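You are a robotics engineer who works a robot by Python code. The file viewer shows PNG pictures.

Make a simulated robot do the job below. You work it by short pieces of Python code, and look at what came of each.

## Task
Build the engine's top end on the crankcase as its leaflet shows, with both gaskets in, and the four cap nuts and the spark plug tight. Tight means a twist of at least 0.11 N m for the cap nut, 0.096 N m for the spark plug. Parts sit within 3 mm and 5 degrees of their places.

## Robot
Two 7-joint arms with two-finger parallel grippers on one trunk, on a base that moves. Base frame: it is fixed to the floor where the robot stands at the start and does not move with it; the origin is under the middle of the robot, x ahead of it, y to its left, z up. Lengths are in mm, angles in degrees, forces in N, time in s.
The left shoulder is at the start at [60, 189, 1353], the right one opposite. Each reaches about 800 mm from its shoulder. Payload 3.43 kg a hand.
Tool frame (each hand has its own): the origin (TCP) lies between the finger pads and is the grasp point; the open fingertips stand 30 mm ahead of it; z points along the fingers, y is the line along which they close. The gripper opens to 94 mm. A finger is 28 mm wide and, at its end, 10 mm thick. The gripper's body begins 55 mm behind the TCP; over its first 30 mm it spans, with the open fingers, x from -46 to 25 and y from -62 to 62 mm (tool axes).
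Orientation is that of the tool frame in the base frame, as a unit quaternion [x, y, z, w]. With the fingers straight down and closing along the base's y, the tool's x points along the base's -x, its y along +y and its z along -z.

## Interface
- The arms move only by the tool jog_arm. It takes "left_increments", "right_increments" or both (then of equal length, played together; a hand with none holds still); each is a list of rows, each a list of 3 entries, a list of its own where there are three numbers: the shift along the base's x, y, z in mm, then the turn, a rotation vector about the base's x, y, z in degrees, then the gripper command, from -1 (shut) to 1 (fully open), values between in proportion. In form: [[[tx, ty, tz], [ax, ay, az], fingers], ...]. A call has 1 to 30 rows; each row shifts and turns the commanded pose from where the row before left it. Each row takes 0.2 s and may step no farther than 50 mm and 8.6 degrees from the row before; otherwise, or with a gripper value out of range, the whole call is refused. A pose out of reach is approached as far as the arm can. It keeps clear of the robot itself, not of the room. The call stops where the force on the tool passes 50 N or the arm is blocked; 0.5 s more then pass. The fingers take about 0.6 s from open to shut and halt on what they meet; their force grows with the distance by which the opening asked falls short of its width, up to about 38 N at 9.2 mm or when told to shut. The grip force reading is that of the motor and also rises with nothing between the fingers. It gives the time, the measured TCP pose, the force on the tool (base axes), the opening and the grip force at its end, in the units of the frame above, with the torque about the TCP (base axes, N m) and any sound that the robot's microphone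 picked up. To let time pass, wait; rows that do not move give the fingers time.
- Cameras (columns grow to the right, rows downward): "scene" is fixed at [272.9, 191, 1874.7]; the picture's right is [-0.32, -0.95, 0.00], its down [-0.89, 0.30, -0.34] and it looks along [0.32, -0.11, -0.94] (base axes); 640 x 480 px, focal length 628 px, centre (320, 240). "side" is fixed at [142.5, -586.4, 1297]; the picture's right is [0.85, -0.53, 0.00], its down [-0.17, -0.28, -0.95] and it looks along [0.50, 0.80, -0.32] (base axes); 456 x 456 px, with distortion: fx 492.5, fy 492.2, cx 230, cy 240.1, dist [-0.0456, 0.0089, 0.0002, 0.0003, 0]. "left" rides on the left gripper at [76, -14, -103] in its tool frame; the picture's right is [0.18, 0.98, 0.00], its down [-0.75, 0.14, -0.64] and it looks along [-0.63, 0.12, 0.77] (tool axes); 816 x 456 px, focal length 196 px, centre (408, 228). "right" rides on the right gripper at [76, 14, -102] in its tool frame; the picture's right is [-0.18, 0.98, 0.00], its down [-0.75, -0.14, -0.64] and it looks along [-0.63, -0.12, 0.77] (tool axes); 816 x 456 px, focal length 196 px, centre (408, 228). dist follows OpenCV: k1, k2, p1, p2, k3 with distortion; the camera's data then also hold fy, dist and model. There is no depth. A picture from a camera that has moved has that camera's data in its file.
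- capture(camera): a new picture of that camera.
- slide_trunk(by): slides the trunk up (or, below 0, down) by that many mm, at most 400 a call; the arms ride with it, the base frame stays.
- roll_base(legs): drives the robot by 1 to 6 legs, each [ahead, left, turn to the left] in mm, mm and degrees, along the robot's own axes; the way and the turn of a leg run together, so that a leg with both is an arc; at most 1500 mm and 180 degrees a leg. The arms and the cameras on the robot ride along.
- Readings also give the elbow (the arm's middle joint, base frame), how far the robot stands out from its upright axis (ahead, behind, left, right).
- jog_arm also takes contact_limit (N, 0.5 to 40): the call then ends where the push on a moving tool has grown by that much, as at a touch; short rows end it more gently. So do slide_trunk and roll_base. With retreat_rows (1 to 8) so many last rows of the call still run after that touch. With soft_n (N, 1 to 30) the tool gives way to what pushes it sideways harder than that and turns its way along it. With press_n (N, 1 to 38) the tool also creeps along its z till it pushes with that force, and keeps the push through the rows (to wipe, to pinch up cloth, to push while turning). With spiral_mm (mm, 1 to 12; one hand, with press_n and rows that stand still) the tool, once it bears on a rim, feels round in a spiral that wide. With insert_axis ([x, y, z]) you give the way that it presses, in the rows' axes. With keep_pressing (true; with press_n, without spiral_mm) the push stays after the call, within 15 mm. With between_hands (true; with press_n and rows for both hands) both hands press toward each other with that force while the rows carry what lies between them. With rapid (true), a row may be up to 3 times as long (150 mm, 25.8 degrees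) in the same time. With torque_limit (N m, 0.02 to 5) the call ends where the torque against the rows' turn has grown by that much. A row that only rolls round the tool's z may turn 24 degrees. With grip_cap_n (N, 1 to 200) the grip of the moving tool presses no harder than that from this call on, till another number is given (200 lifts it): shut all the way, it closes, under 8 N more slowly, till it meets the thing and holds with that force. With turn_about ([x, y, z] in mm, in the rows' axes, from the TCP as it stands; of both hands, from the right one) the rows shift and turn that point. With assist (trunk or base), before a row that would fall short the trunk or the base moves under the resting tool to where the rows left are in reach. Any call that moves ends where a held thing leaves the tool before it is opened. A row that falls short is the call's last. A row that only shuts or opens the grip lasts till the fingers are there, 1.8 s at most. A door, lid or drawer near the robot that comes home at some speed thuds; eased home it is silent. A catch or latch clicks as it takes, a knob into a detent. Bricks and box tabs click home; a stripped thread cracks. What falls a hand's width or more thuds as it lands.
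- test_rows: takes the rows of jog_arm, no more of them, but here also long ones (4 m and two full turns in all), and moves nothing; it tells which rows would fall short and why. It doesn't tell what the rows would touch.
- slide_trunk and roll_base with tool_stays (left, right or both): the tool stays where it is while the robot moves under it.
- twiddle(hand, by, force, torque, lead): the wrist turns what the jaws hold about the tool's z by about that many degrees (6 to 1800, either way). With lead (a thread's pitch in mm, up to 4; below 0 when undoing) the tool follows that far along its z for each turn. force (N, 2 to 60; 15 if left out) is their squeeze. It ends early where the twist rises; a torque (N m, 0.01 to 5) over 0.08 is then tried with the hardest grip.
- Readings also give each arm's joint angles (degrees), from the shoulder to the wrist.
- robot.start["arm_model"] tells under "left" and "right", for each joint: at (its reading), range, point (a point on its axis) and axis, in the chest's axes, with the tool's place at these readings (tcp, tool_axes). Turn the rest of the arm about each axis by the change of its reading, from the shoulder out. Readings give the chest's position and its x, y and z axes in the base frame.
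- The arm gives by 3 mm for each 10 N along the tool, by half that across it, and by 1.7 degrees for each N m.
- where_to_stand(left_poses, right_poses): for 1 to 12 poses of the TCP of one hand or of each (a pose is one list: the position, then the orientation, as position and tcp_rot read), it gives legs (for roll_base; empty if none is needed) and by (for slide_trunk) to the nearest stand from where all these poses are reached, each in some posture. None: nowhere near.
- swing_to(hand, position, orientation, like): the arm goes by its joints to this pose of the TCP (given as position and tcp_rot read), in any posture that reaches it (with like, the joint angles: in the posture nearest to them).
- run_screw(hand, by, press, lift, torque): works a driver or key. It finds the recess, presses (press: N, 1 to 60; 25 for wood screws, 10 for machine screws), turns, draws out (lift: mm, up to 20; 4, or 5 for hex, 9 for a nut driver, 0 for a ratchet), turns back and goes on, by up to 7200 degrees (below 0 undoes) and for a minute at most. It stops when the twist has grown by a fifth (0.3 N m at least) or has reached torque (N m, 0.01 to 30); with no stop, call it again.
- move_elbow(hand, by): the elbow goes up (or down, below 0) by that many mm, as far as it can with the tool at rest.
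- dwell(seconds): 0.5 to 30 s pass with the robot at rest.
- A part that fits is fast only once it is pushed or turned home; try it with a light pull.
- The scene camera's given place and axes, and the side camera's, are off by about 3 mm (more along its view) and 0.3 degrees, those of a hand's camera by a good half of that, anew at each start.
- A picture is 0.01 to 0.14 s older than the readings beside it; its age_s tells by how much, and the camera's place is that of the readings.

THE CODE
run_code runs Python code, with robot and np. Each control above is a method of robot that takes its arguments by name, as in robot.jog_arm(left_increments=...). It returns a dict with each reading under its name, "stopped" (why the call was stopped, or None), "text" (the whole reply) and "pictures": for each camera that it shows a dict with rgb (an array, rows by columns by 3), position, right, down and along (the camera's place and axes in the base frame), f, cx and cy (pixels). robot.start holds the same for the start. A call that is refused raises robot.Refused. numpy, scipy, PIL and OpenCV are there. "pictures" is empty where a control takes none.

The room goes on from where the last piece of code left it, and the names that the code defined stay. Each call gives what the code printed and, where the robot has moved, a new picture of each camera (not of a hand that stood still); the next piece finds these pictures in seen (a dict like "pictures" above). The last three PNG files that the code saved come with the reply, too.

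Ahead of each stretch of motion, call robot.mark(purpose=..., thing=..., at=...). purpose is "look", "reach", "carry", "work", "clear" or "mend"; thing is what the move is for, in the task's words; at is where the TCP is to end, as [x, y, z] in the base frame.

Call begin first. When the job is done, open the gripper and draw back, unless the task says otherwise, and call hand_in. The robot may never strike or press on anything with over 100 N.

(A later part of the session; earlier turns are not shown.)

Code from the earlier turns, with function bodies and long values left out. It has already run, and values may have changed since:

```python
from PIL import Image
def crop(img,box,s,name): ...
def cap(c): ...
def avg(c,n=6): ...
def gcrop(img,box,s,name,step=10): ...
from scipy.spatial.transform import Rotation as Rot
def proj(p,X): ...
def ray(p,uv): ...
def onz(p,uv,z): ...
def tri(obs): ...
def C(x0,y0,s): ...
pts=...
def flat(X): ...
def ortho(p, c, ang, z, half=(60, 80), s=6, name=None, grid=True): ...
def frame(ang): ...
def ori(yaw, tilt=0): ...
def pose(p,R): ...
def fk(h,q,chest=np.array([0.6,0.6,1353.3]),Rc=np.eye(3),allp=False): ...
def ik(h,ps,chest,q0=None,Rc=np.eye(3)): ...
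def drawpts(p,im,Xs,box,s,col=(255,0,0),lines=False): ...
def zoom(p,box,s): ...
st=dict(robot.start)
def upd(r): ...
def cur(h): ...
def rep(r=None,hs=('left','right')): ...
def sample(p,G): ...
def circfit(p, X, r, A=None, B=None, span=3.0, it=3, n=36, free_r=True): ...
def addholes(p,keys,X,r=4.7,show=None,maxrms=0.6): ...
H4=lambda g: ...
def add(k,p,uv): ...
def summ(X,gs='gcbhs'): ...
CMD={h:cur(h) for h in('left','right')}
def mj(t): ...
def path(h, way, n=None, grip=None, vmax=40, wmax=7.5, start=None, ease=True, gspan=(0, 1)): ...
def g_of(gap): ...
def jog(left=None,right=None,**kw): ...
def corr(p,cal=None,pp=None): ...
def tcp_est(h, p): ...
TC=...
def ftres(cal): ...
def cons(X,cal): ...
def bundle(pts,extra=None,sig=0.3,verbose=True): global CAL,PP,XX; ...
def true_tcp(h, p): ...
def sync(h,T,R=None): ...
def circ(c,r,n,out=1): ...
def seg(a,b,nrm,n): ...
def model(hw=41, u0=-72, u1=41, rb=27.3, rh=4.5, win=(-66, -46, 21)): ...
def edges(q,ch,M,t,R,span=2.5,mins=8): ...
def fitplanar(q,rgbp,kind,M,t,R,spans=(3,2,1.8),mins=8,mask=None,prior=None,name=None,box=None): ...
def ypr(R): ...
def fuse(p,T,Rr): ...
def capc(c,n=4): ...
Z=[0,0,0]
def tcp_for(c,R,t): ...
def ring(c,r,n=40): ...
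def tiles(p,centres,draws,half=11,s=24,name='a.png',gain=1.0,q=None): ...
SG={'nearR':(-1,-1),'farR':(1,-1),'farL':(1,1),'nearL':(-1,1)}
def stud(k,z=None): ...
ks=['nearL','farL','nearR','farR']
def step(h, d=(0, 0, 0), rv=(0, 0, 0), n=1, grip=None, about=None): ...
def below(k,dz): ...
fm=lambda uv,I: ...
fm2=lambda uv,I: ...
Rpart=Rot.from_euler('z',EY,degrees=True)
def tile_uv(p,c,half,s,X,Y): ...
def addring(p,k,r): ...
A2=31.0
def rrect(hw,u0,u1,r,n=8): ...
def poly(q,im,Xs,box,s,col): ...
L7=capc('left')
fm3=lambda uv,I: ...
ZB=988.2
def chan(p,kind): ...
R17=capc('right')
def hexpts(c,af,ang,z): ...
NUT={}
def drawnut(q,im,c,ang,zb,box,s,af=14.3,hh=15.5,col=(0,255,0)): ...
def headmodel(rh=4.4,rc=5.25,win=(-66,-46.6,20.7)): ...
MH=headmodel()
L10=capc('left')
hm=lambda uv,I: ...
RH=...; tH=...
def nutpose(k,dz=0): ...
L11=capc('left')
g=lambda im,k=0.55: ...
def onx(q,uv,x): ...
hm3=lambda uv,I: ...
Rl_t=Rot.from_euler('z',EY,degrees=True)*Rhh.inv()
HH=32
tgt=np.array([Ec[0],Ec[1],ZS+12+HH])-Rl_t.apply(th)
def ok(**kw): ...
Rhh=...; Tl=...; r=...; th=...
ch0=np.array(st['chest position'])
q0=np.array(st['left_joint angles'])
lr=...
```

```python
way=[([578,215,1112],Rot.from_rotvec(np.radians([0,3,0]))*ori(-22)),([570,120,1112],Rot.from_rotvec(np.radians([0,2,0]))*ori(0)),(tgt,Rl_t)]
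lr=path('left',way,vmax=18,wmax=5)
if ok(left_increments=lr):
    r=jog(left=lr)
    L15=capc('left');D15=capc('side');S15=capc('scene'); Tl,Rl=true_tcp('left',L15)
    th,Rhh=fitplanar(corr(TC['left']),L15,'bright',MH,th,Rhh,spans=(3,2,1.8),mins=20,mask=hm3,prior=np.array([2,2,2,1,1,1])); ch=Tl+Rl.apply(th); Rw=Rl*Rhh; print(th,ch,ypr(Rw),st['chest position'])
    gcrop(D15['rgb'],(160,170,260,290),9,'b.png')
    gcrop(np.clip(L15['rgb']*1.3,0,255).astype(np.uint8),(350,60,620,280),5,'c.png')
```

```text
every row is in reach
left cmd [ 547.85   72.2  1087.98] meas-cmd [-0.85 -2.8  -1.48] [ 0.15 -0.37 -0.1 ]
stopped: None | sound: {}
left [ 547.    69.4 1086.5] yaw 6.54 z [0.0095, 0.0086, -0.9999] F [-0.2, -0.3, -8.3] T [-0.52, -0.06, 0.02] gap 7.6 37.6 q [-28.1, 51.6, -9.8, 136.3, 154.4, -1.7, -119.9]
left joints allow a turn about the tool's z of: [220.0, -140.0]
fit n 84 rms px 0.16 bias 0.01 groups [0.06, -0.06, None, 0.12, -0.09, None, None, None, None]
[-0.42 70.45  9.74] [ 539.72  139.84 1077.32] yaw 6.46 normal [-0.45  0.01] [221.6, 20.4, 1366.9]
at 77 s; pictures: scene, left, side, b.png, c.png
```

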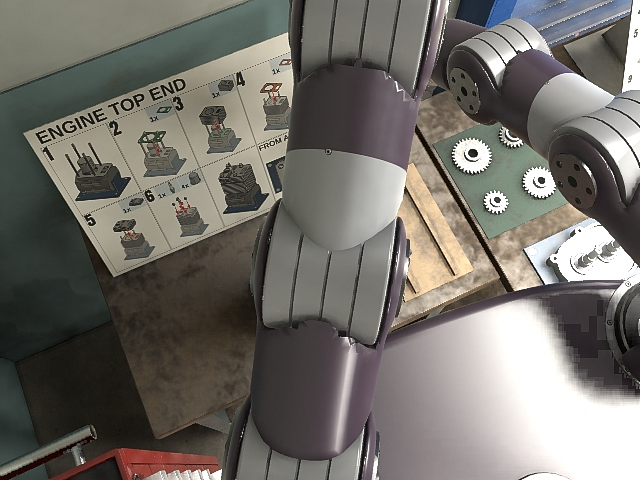

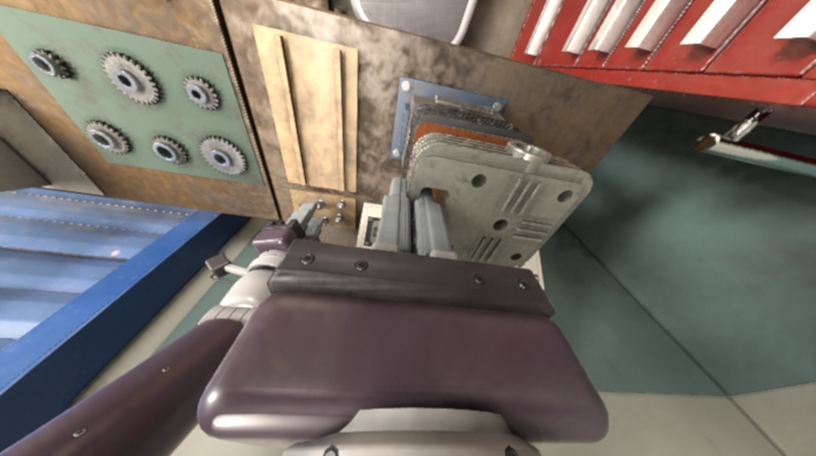

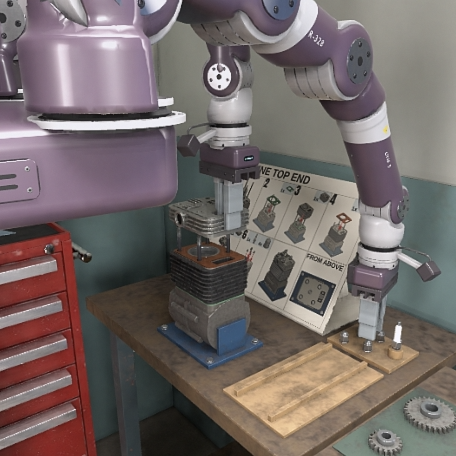

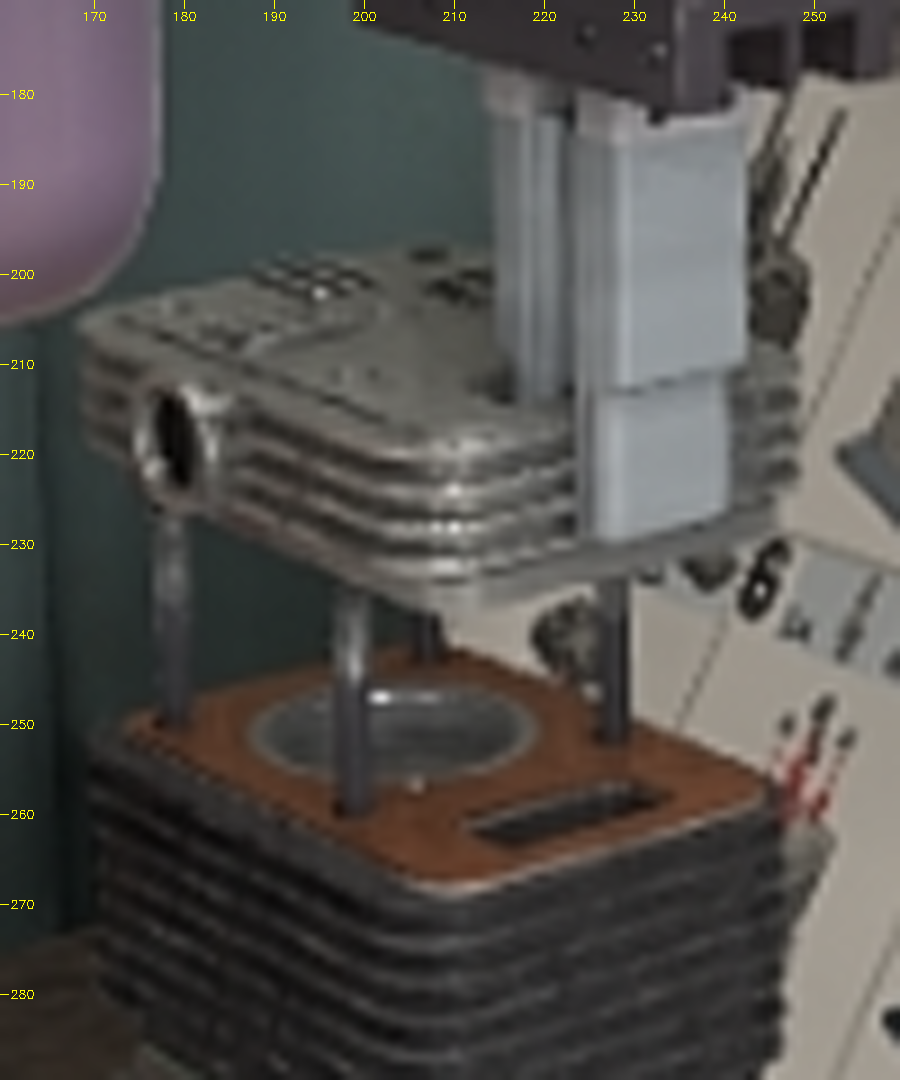

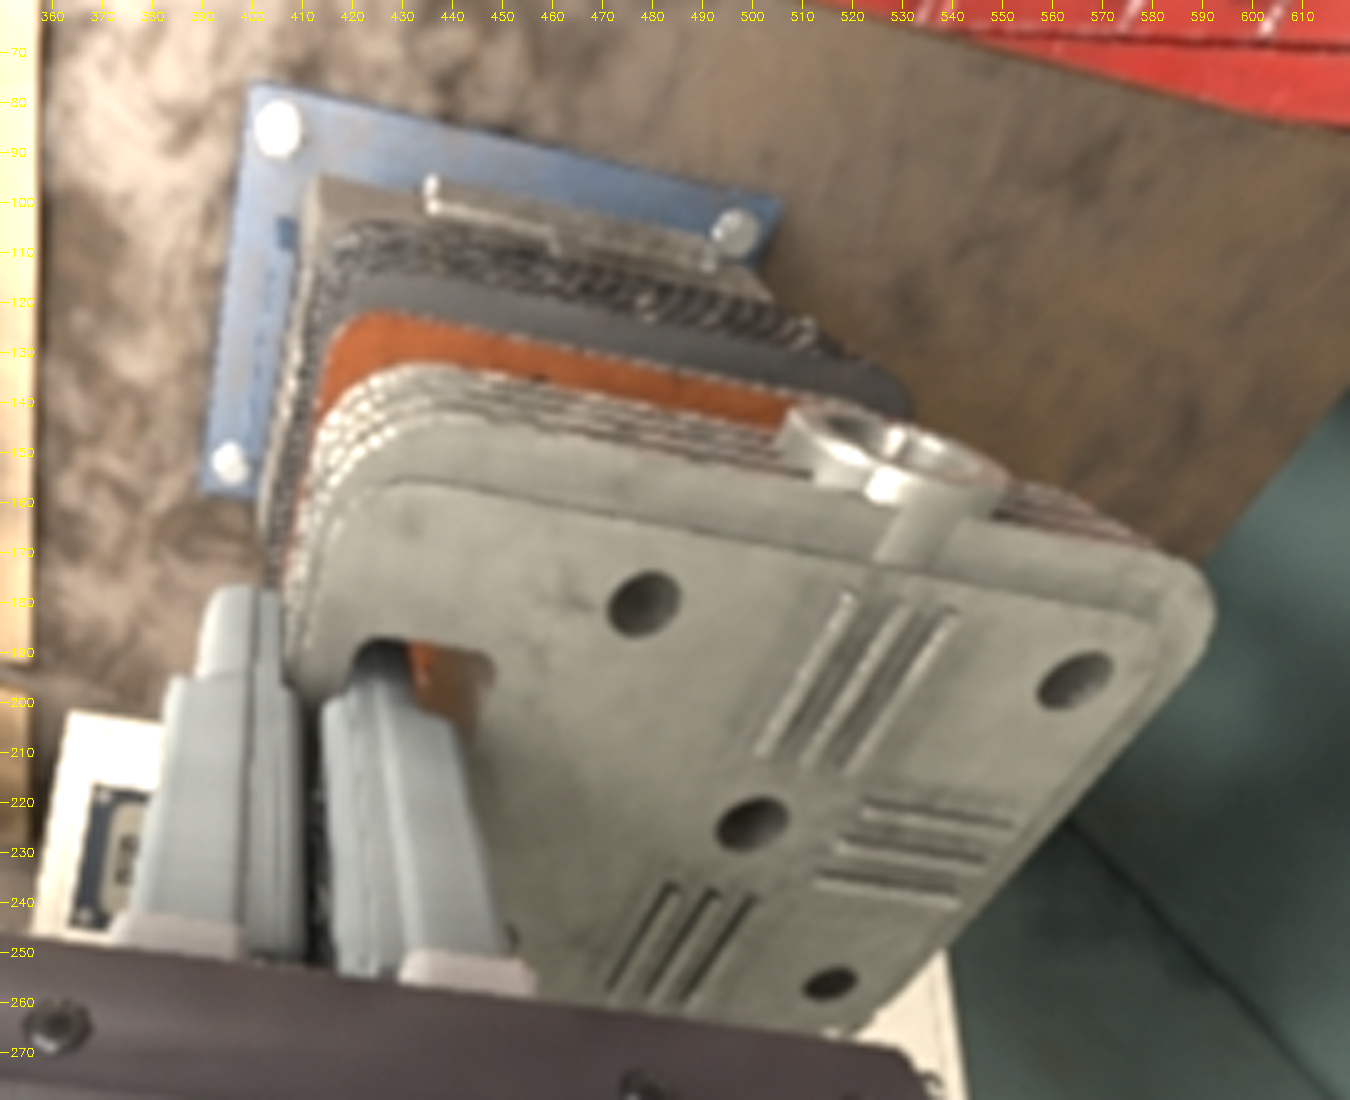

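```python
l15=C(350,60,5)
add('bolt_nr',L15,l15(278,128)); add('bolt_nl',L15,l15(735,231)); add('bolt_fr',L15,l15(229,462))
for p in(L10,L11):
    t_,R_=fitplanar(corr(p),p,'bright',MH,tH,RH,spans=(4,3,2,1.8),mins=25,mask=hm,prior=np.array([4,4,3,.3,.3,1]))
    for k,(a,b) in {'h_c':(0,0),'h_nearL':(-1,-1),'h_farL':(-1,1),'h_farR':(1,1)}.items(): add(k,p,proj(corr(p),t_+R_.apply([a*A2,b*A2,0]))[0])
l7=C(265,60,5)
add('s_farL',L7,l7(62,572)); add('s_farR',L7,l7(752,692)); add('bolt_fl',L7,l7(360,90))
r17=C(300,80,5)
add('s_farR',R17,r17(259,716)); add('s_nearR',R17,r17(808,633))
X4=bundle(pts,cons,verbose=False); summ(X4)
for k in['bolt_nr','bolt_nl','bolt_fr','bolt_fl','s_farL','s_farR','s_nearR']: print(k,X4[k],[(o[0]['cam'][:2],np.round(proj(corr(o[0]),X4[k])[0]-o[1],1).tolist()) for o in pts[k]])
Ec=np.mean([X4[k] for k in H4('s')],0); ZS=Ec[2]
Tl,Rl=true_tcp('left',L15)
th,Rhh=fitplanar(corr(TC['left']),L15,'bright',MH,th,Rhh,spans=(3,2,1.8),mins=20,mask=hm3,prior=np.array([2,2,2,1,1,1])); ch=Tl+Rl.apply(th); Rw=Rl*Rhh; print(th,ch,ypr(Rw),'bottom',ch+Rw.apply([0,0,-HH]),Ec)
box=(165,190,255,272);s=13
im=np.clip(zoom(D15,box,s)*1.5,0,255).astype(np.uint8); q=corr(D15)
poly(q,im,ch+Rw.apply(rrect(41,-72,41,10)),box,s,(255,255,0))
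poly(q,im,ch+Rw.apply(rrect(41,-72,41,10)+[0,0,-HH]),box,s,(255,255,0))
poly(q,im,ch+Rw.apply(rrect(48,-74.5,47.5,14)+[0,0,-3]),box,s,(255,0,0))
poly(q,im,np.array([Ec[0],Ec[1],ZB+1.5])+Rpart.apply(rrect(41,-72,41,10)),box,s,(0,255,0))
for k in ks: poly(q,im,ch+Rw.apply(ring([SG[k][0]*A2,SG[k][1]*A2,0],4.4)),box,s,(0,255,255))
Image.fromarray(im).save('a.png')
box=(385,70,540,170);s=8
im=np.clip(zoom(L15,box,s)*1.2,0,255).astype(np.uint8); q=corr(L15)
poly(q,im,np.array([Ec[0],Ec[1],ZB+1.5])+Rpart.apply(rrect(41,-72,41,10)),box,s,(0,255,0))
Image.fromarray(im).save('b.png')
```

```text
fit n 99 rms px 0.12 bias 0.22 groups [0.27, 0.13, None, 0.35, 0.19, 0.22, -0.03, -0.07, 0.13]
fit n 94 rms px 0.16 bias 0.19 groups [0.25, 0.05, None, 0.31, 0.12, 0.36, -0.1, 0.13, 0.0]
scene [-5.54  2.5   4.22 -0.16 -0.13 -0.16]
side [ 1.13  0.11  6.7  -0.09 -0.01  0.09]
left [-0.71 -0.21 -3.96  0.02 -0.   -0.02]
right [-0.78 -2.96  1.43  0.06 -0.11  0.08]
pic noise [('r', [0.71, 0.89, -0.25, -0.1, 0.03, 0.03]), ('r', [-0.76, 0.54, -0.06, -0.03, -0.03, -0.01]), ('r', [0.89, -0.12, 0.4, 0.01, 0.01, 0.06]), ('r', [0.01, -0.21, 0.13, -0.0, 0.08, -0.02]), ('l', [0.43, -0.07, -0.64, 0.02, 0.02, -0.05]), ('l', [0.32, -0.39, -0.3, 0.02, -0.0, 0.0]), ('l', [0.02, -0.33, -0.16, 0.03, -0.0, 0.02]), ('r', [0.05, -0.34, 0.32, -0.0, -0.01, 0.02]), ('r', [-0.4, 0.53, 0.68, 0.02, -0.09, -0.06]), ('l', [-0.67, 0.33, 0.08, -0.02, -0.02, -0.03]), ('l', [0.56, -0.15, -0.62, 0.01, 0.04, 0.01]), ('l', [0.07, -0.15, -0.05, 0.01, 0.0, -0.0]), ('r', [0.03, 0.29, 0.05, 0.0, 0.02, 0.01]), ('l', [0.6, -0.28, 0.21, 0.0, 0.05, 0.24]), ('l', [-0.71, -0.5, -0.02, 0.03, -0.04, -0.09]), ('r', [0.01, -0.17, -1.86, 0.01, -0.0, -0.02]), ('l', [0.06, 0.1, 0.11, -0.02, 0.01, -0.02])]
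g [653.13 -55.76 835.7 ] [61.9, 61.9, 61.9, 61.9] 6.55 6.55
c [546.96 -87.73 835.85] [61.9, 61.9, 61.9, 61.9] 8.82 8.79
b [458.99 340.36 883.94] [61.9, 61.9, 61.9, 61.9] 3.07 3.08
h [615.04 301.88 852.44] [61.9, 61.9, 61.9, 61.9] 6.52 6.52
s [ 539.81  142.24 1034.99] [61.9, 61.9, 61.9, 61.9] 6.64 6.56
bolt_nr [498.2   52.19 828.05] [('si', [0.0, 0.4]), ('le', [0.1, 0.3]), ('ri', [1.0, 0.3]), ('sc', [0.4, -0.1]), ('le', [0.1, -0.1])]
bolt_nl [481.04 198.61 827.67] [('si', [0.0, 0.2]), ('le', [0.4, 0.8]), ('ri', [0.4, 0.1]), ('sc', [0.3, 0.2]), ('le', [-0.2, -0.1])]
bolt_fr [599.36  63.7  828.21] [('le', [0.2, 0.3]), ('si', [0.0, 0.4]), ('ri', [0.4, 0.1]), ('le', [0.1, 0.4])]
bolt_fl [582.82 211.28 827.57] [('le', [-0.0, -0.0]), ('sc', [0.1, -0.0]), ('le', [-0.3, 0.1]), ('le', [-0.0, -0.1]), ('le', [-0.2, 0.0])]
s_farL [ 567.01  176.57 1034.78] [('si', [0.1, 0.1]), ('ri', [-0.0, 0.2]), ('le', [0.1, -0.4]), ('ri', [0.1, 0.4]), ('sc', [-0.1, -0.1]), ('ri', [0.0, 0.2]), ('le', [0.0, 0.3])]
s_farR [ 574.08  115.07 1035.09] [('si', [0.1, -0.1]), ('le', [-0.1, -0.3]), ('sc', [-0.1, -0.0]), ('ri', [-0.0, -0.0]), ('ri', [-0.1, 0.2]), ('le', [0.0, -0.4]), ('ri', [-0.2, 0.1])]
s_nearR [ 512.62  107.92 1035.02] [('si', [-0.0, -0.1]), ('ri', [0.5, 0.1]), ('le', [0.2, 0.0]), ('le', [0.1, 0.0]), ('sc', [-0.1, -0.1]), ('ri', [0.0, 0.0]), ('ri', [0.3, -0.3]), ('ri', [0.2, -0.2])]
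fit n 84 rms px 0.16 bias 0.01 groups [0.06, -0.06, None, 0.12, -0.09, None, None, None, None]
[-0.11 70.43  9.53] [ 539.55  139.9  1077.53] yaw 6.52 normal [-0.51  0.06] bottom [ 539.84  139.87 1045.53] [ 539.81  142.24 1034.99]
at 77 s; pictures: a.png, b.png
```

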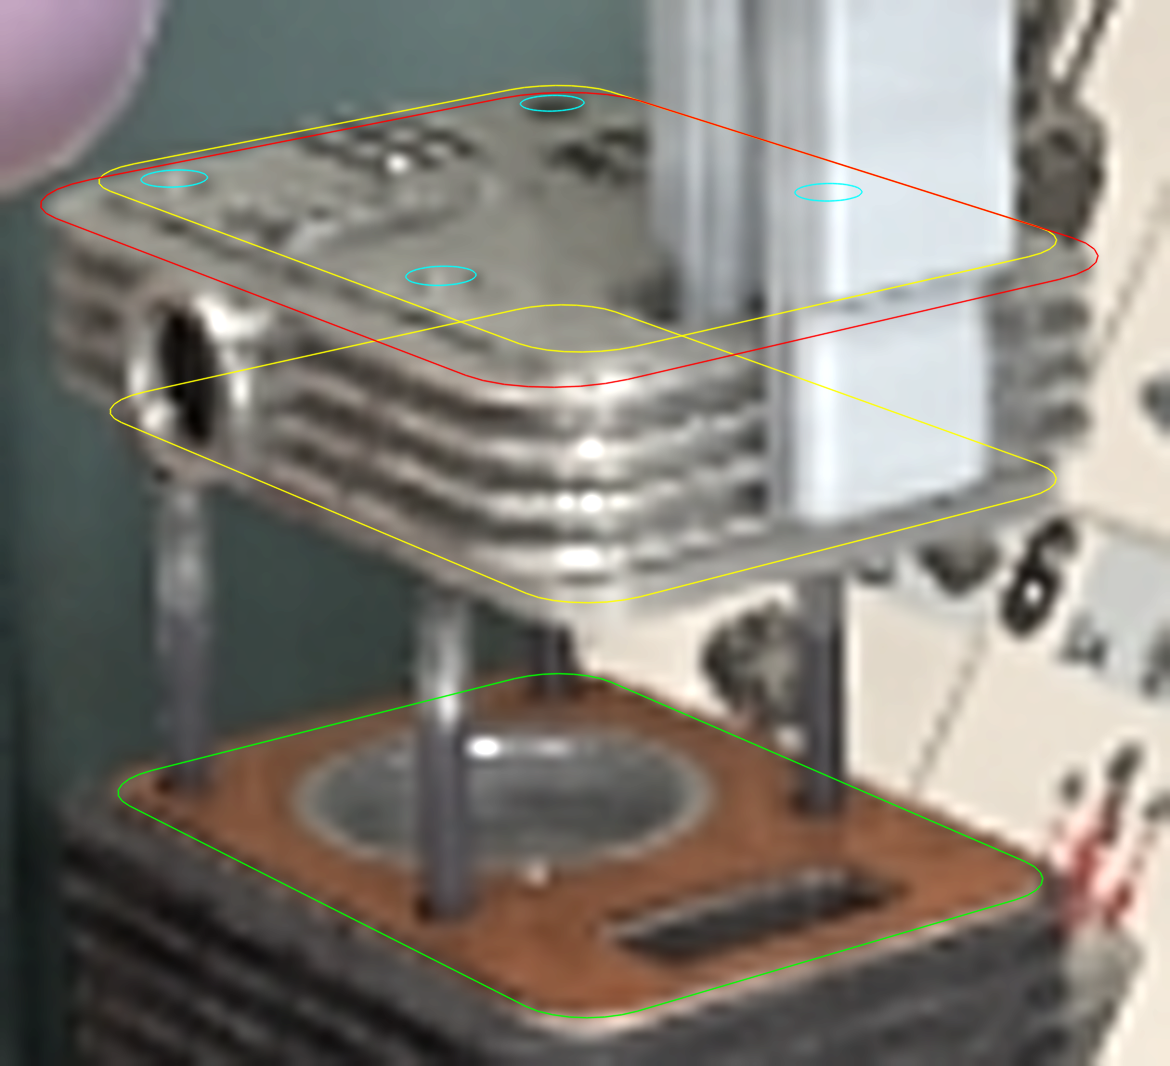

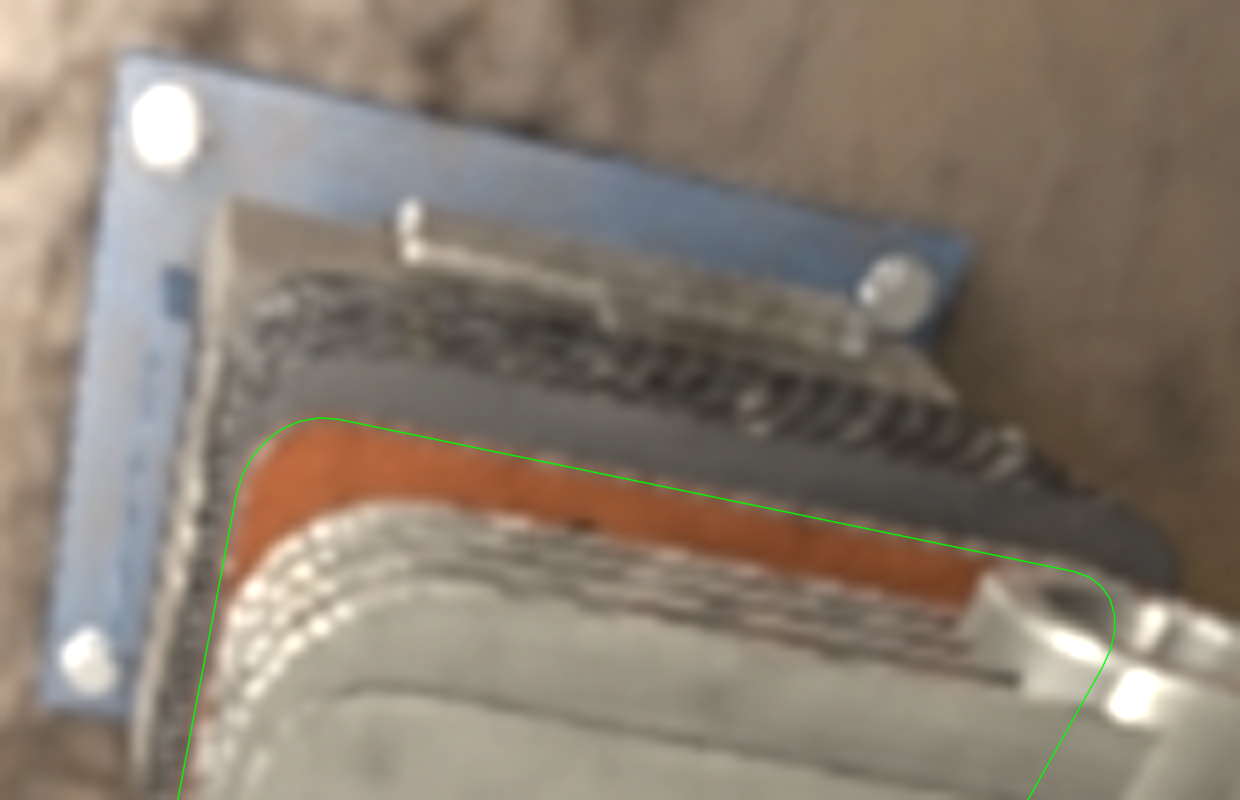

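```python
HH=35
lr=step('left',(0,2.35,-3),(0,0.35,0.08),n=2,about=ch+[0,0,-HH])+step('left',(0,0,-16),n=6)
if ok(left_increments=lr+step('left',(0,0,-36),n=8)):
    r=jog(left=lr,contact_limit=4)
    D16=capc('side'); gcrop(D16['rgb'],(160,180,260,290),9,'b.png')
```

```text
every row is in reach
left cmd [ 548.23   74.56 1068.93] meas-cmd [ 1.27 -2.36 -3.13] [ 0.21  0.32 -0.17]
stopped: None | sound: {}
left [ 549.5   72.2 1065.8] yaw 6.54 z [-0.0086, 0.0095, -0.9999] F [-0.1, -0.2, -7.8] T [-0.52, -0.07, 0.0] gap 7.6 38.5 q [-27.3, 53.3, -6.0, 132.7, 146.8, -0.5, -113.0]
left joints allow a turn about the tool's z of: [140.0, -300.0]
at 79 s; pictures: scene, left, side, b.png
```

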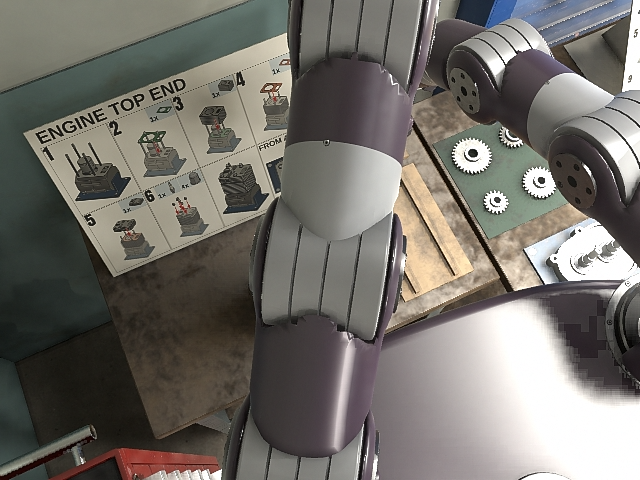

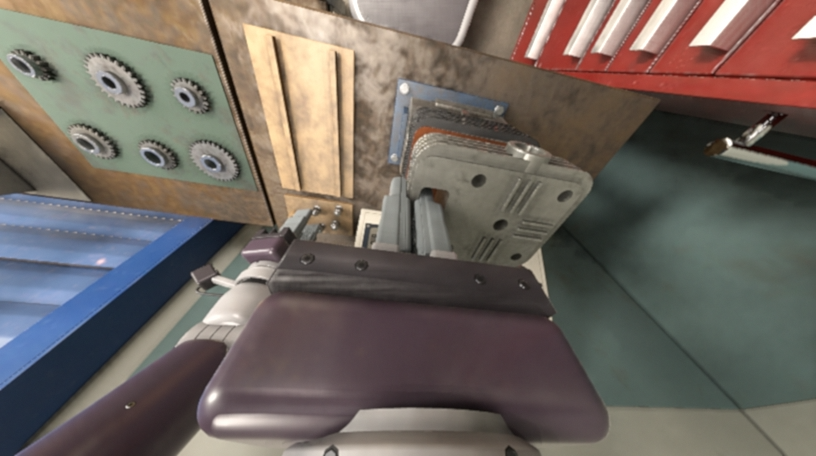

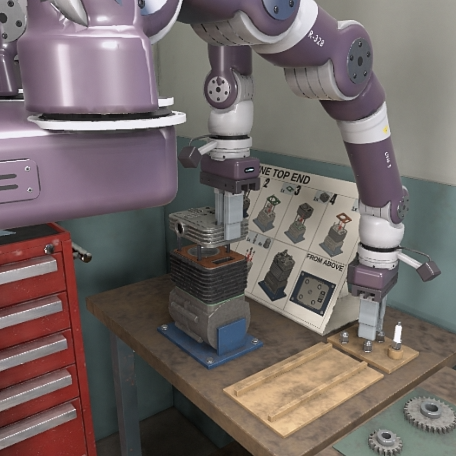

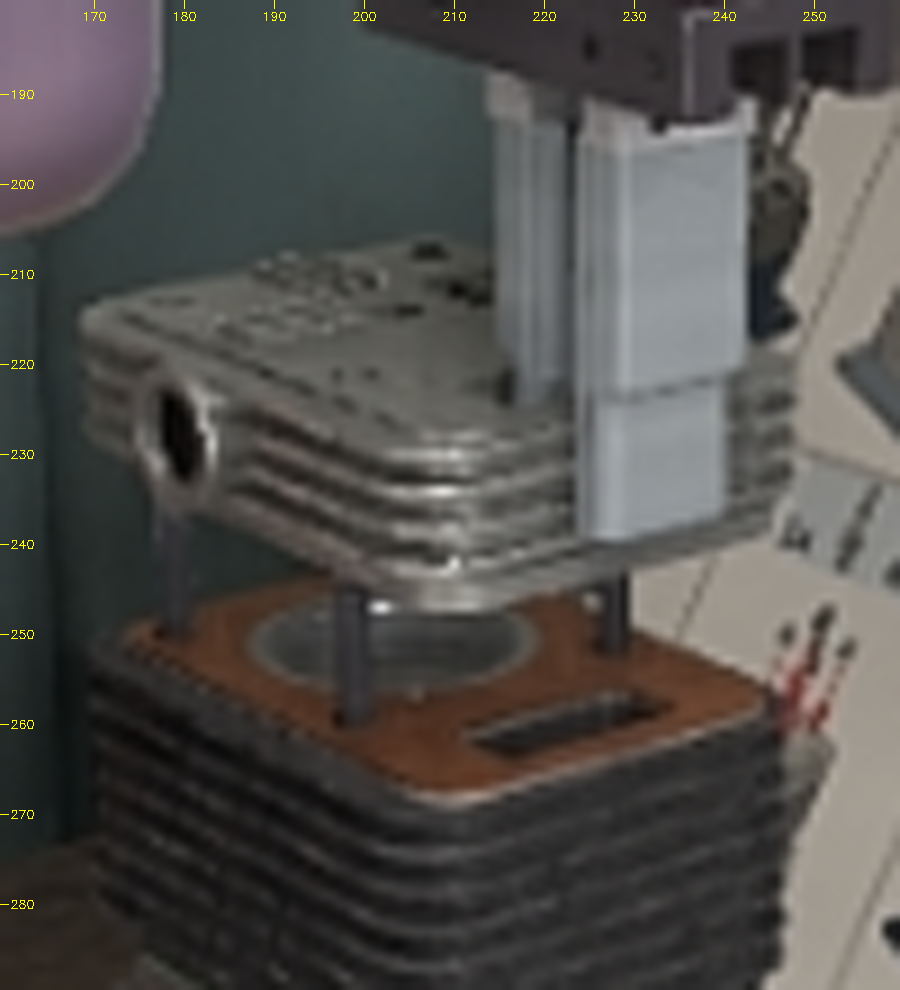

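```python
robot.mark(purpose='carry',thing='cylinder head',at=[548.2,72,1034.5])
lr=step('left',(-0.4,0,-6),(0,-0.25,0),n=2,about=[540,142,1030])+step('left',(0,0,-20),n=5)+step('left',(0,0,-9),n=6)
if ok(left_increments=lr):
    r=jog(left=lr,contact_limit=6)
    L16=capc('left');D16=capc('side'); gcrop(D16['rgb'],(160,190,260,290),9,'b.png')
    gcrop(np.clip(L16['rgb']*1.3,0,255).astype(np.uint8),(370,90,620,280),5,'c.png')
```

```text
every row is in reach
left cmd [ 547.66   74.56 1033.97] meas-cmd [-0.26 -2.66 -0.17] [ 0.13 -0.01 -0.06]
stopped: None | sound: {}
left [ 547.4   71.9 1033.8] yaw 6.65 z [0.0015, 0.0081, -1.0] F [0.7, 0.2, -5.0] T [-0.52, -0.1, -0.03] gap 7.6 38.2 q [-27.4, 40.2, 29.9, 109.6, 133.7, -0.7, -99.7]
left joints allow a turn about the tool's z of: [200.0, -300.0]
at 82 s; pictures: scene, left, side, b.png, c.png
```

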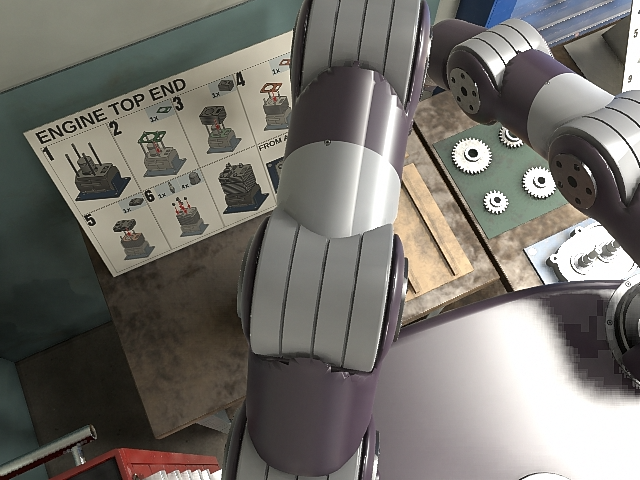

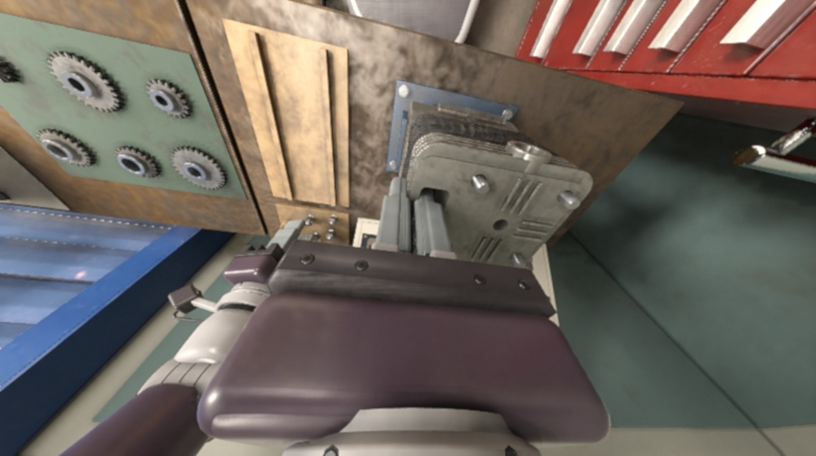

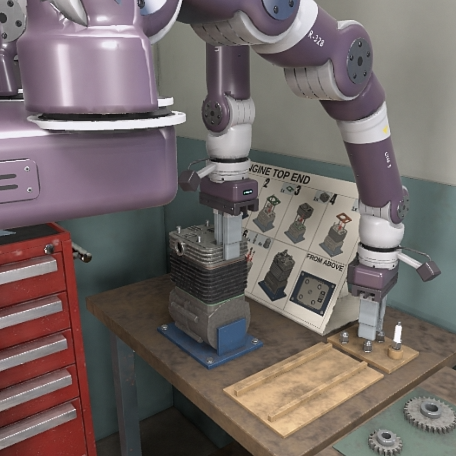

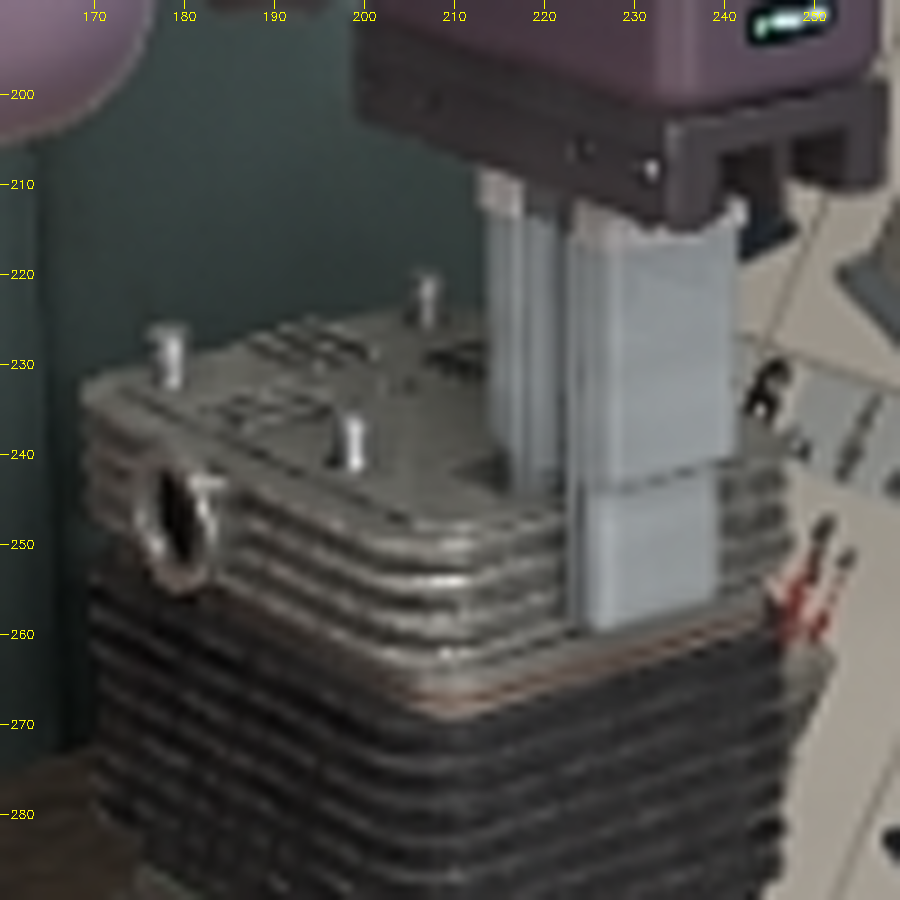

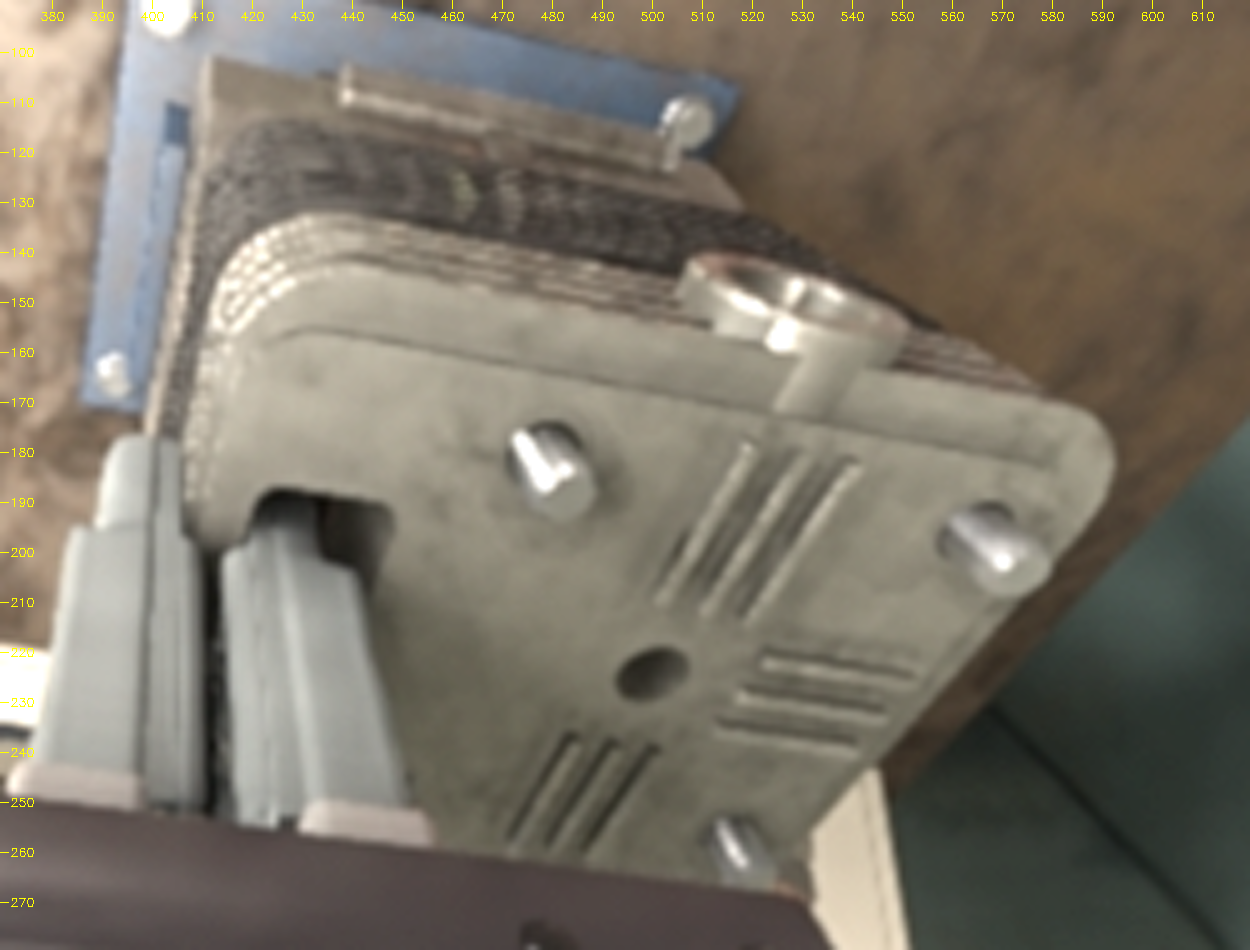

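```python
robot.mark(purpose='clear',thing='cylinder head',at=[575,375,1150])
r=jog(left=[[Z,Z,g_of(16)],[Z,Z,g_of(16)]])
L17=capc('left'); Tl,Rl=true_tcp('left',L17)
p0,R0_=CMD['left']
for way in ([(p0+[0,0,28],R0_),(p0+[8,6,62],R0_),([590,220,1135],ori(6.6)),([580,375,1150],ori(6.6))],
            [(p0+[0,0,28],R0_),(p0+[15,6,62],R0_),([610,220,1140],ori(6.6)),([600,375,1160],ori(6.6))]):
    lr=path('left',way,vmax=28); print(len(lr))
    if ok(left_increments=lr): break
R21=capc('right',8)
def nutlines(c,ang,zb,af=13.6,hh=14.0):
    L=[(hexpts(c,af,ang,zb+hh),(0,255,0)),(ring([c[0],c[1],zb+.5],8.0),(0,255,255))]
    return L
def sphere_outline(q,c,r):
    d=np.array(c)-q['position']; D=np.linalg.norm(d); d/=D; a=np.cross(d,[0,0,1.]); a/=np.linalg.norm(a); b=np.cross(d,a)
    t=np.arange(48)*2*np.pi/48; k=np.sqrt(1-r*r/D/D)
    return np.array(c)-d*r*r/D+r*k*(np.cos(t)[:,None]*a+np.sin(t)[:,None]*b)
def shownut(q,p,c,ang,zb,name='a.png',half=22,s=20,gain=1.2,extra=()):
    u=proj(q,[c[0],c[1],zb+10])[0]; box=(int(u[0])-half,int(u[1])-half,int(u[0])+half,int(u[1])+half)
    im=np.clip(zoom(p,box,s)*gain,0,255).astype(np.uint8); im0=im.copy()
    for Xs,col in nutlines(c,ang,zb)+[(sphere_outline(q,[c[0],c[1],zb+14.6],6.4),(255,255,0))]+list(extra): poly(q,im,Xs,box,s,col)
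    if name: Image.fromarray(np.hstack([im0,im])).save(name)
    return box
ZN=825.3
print(shownut(corr(R21),R21,NUT['n4'],NUT['n4'][2],ZN,half=18), true_tcp('right',R21)[0],cur('right')[0])
```

```text
left cmd [ 547.66   74.56 1033.97] meas-cmd [-1.16 -0.06 -2.27] [ 0.12  0.1  -0.18]
stopped: None | sound: {}
left [ 546.5   74.5 1031.7] yaw 6.54 z [-0.0005, 0.008, -1.0] F [-0.4, 0.2, 0.2] T [0.0, 0.0, 0.01] gap 16.0 0.1 q [-27.4, 39.5, 31.5, 108.7, 133.5, -0.6, -99.6]
left joints allow a turn about the tool's z of: [200.0, -300.0]
16
left hand would fall short: row 4, 5, 7, 10, 13, 15 (row 4: joint 5 at its end (1 is at the shoulder); short by 14.0 mm and 0.0 degrees; another posture of the arm reaches the last pose; with assist the robot looks for a place from which the rows are in reach)
16
left hand would fall short: row 4, 5, 6, 8, 11, 13, 15 (row 4: joint 5 at its end (1 is at the shoulder); short by 11.0 mm and 1.0 degrees; another posture of the arm reaches the last pose; with assist the robot looks for a place from which the rows are in reach)
(389, 167, 425, 203) [752.25 -68.83 892.95] [752.  -68.3 892.9]
at 83 s; pictures: scene, left, side, a.png
```

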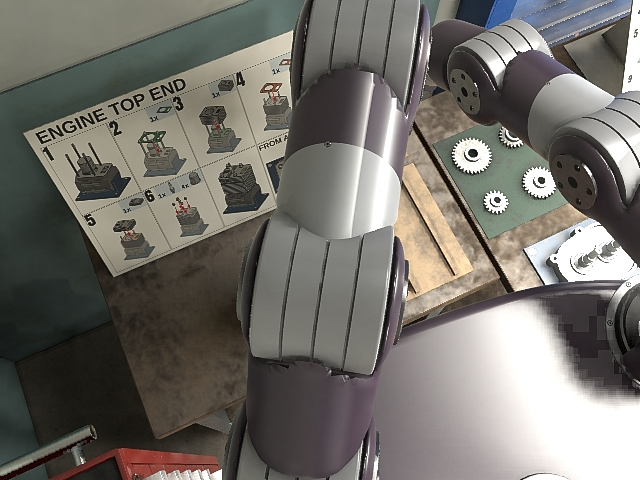

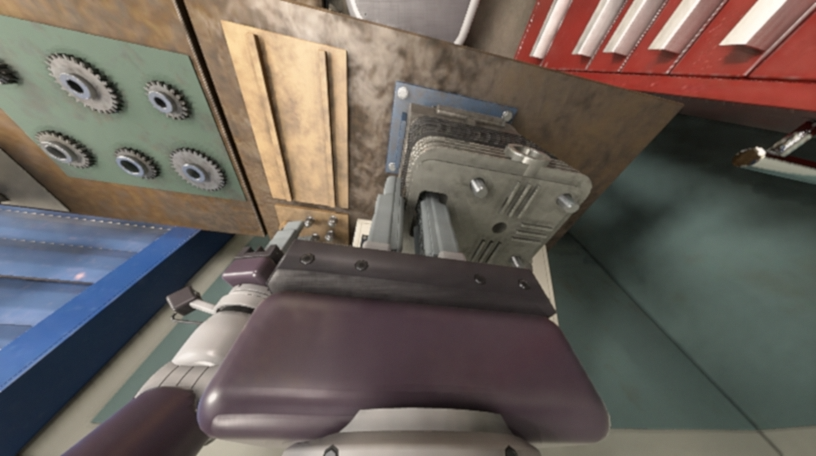

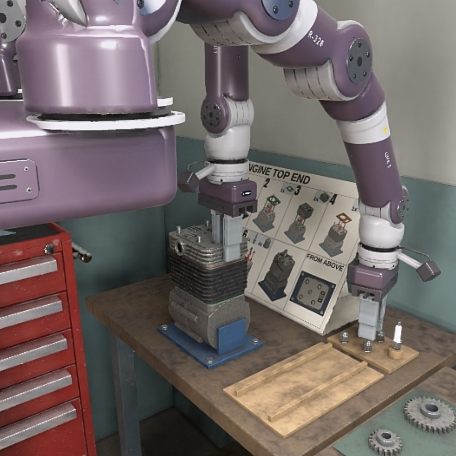

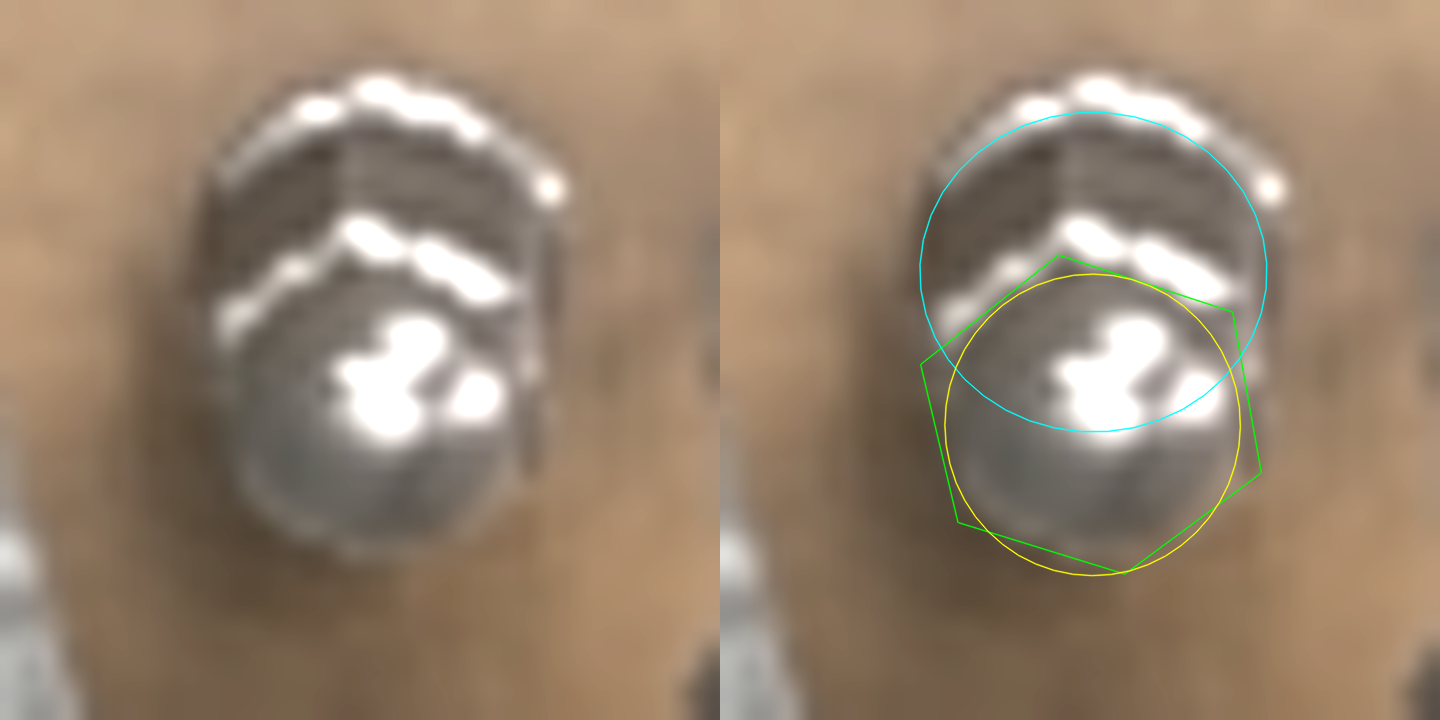

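```python
p0,R0_=CMD['left']; good=[]
rv=lambda a,b:Rot.from_rotvec(np.radians([a,b,0]))
for nm,(a,b) in {'x+':(6,0),'x-':(-6,0),'y-':(0,-8),'y+':(0,6),'x+y-':(5,-7),'x-y-':(-5,-7)}.items():
    way=[(p0+[0,0,26],R0_),(p0+[0,4,56],rv(a*.4,b*.4)*R0_),([548,200,1100],rv(a,b)*ori(6.6)),([540,375,1110],rv(a,b)*ori(6.6))]
    lr=path('left',way,vmax=26); print(nm,len(lr),end=' ')
    if ok(left_increments=lr): good.append((nm,lr))
```

```text
x+ 17 every row is in reach
x- 17 every row is in reach
y- 17 every row is in reach
y+ 17 every row is in reach
x+y- 17 every row is in reach
x-y- 17 every row is in reach
at 83 s; pictures: scene, side
```

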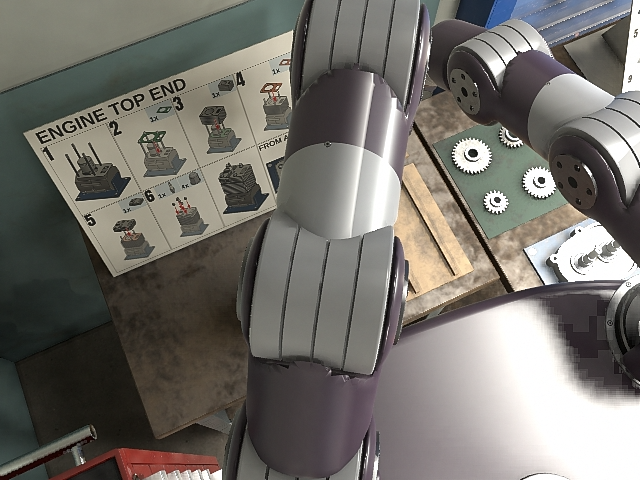

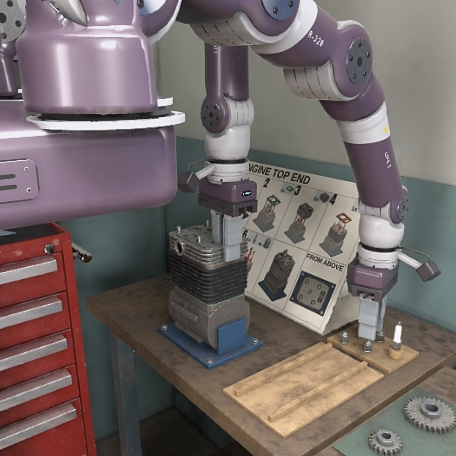

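```python
lr=dict(good)['x-']
sync('right',[752.3,-67.4,893.1])
pn,Rn=nutpose('n4'); pn[2]=ZN+3+30
rr=path('right',[(pn+[0,0,20],Rn),(pn,Rn)],n=len(lr))
if ok(left_increments=lr,right_increments=rr):
    robot.mark(purpose='reach',thing='first cap nut (right hand; the left clears the cylinder head)',at=pn.tolist())
    r=jog(left=lr,right=rr)
    R22=capc('right',8);S22=capc('scene');D22=capc('side');L22=capc('left'); Tt,Rt=true_tcp('right',R22); print(Tt)
    # draw the nut where it should be: on the tool's axis
    c=Tt+Rt.apply([0,0,27]); shownut(corr(R22),R22,c,NUT['n4'][2],ZN,half=24,s=15)
    gcrop(S22['rgb'],(245,215,380,345),7,'b.png')
```

```text
every row is in reach
left cmd [ 540.  375. 1110.] meas-cmd [-1.7 -0.8 -2.3] [ 0.37  0.02 -0.06]
right cmd [752.94 -64.55 858.3 ] meas-cmd [ 0.06 -0.15  1.7 ] [ 0.25 -0.03  0.19]
stopped: None | sound: {}
left [ 538.3  374.2 1107.7] yaw 6.58 z [-0.0004, -0.0981, -0.9952] F [-0.3, 0.2, 0.6] T [-0.04, 0.02, 0.02] gap 16.0 0.1 q [35.6, 37.2, 8.8, 123.7, 19.0, 14.2, -47.6]
right [753.  -64.7 860. ] yaw 113.99 z [0.0005, 0.0044, -1.0] F [-0.4, -0.1, 0.6] T [0.01, 0.01, -0.02] gap 26.1 0.0 q [-12.3, 97.8, 4.5, 43.9, 0.2, 33.6, -101.9]
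left joints allow a turn about the tool's z of: [130.0, -220.0]
right joints allow a turn about the tool's z of: [270.0, -70.0]
[752.99 -64.98 860.15]
at 89 s; pictures: scene, right, left, side, a.png, b.png
```

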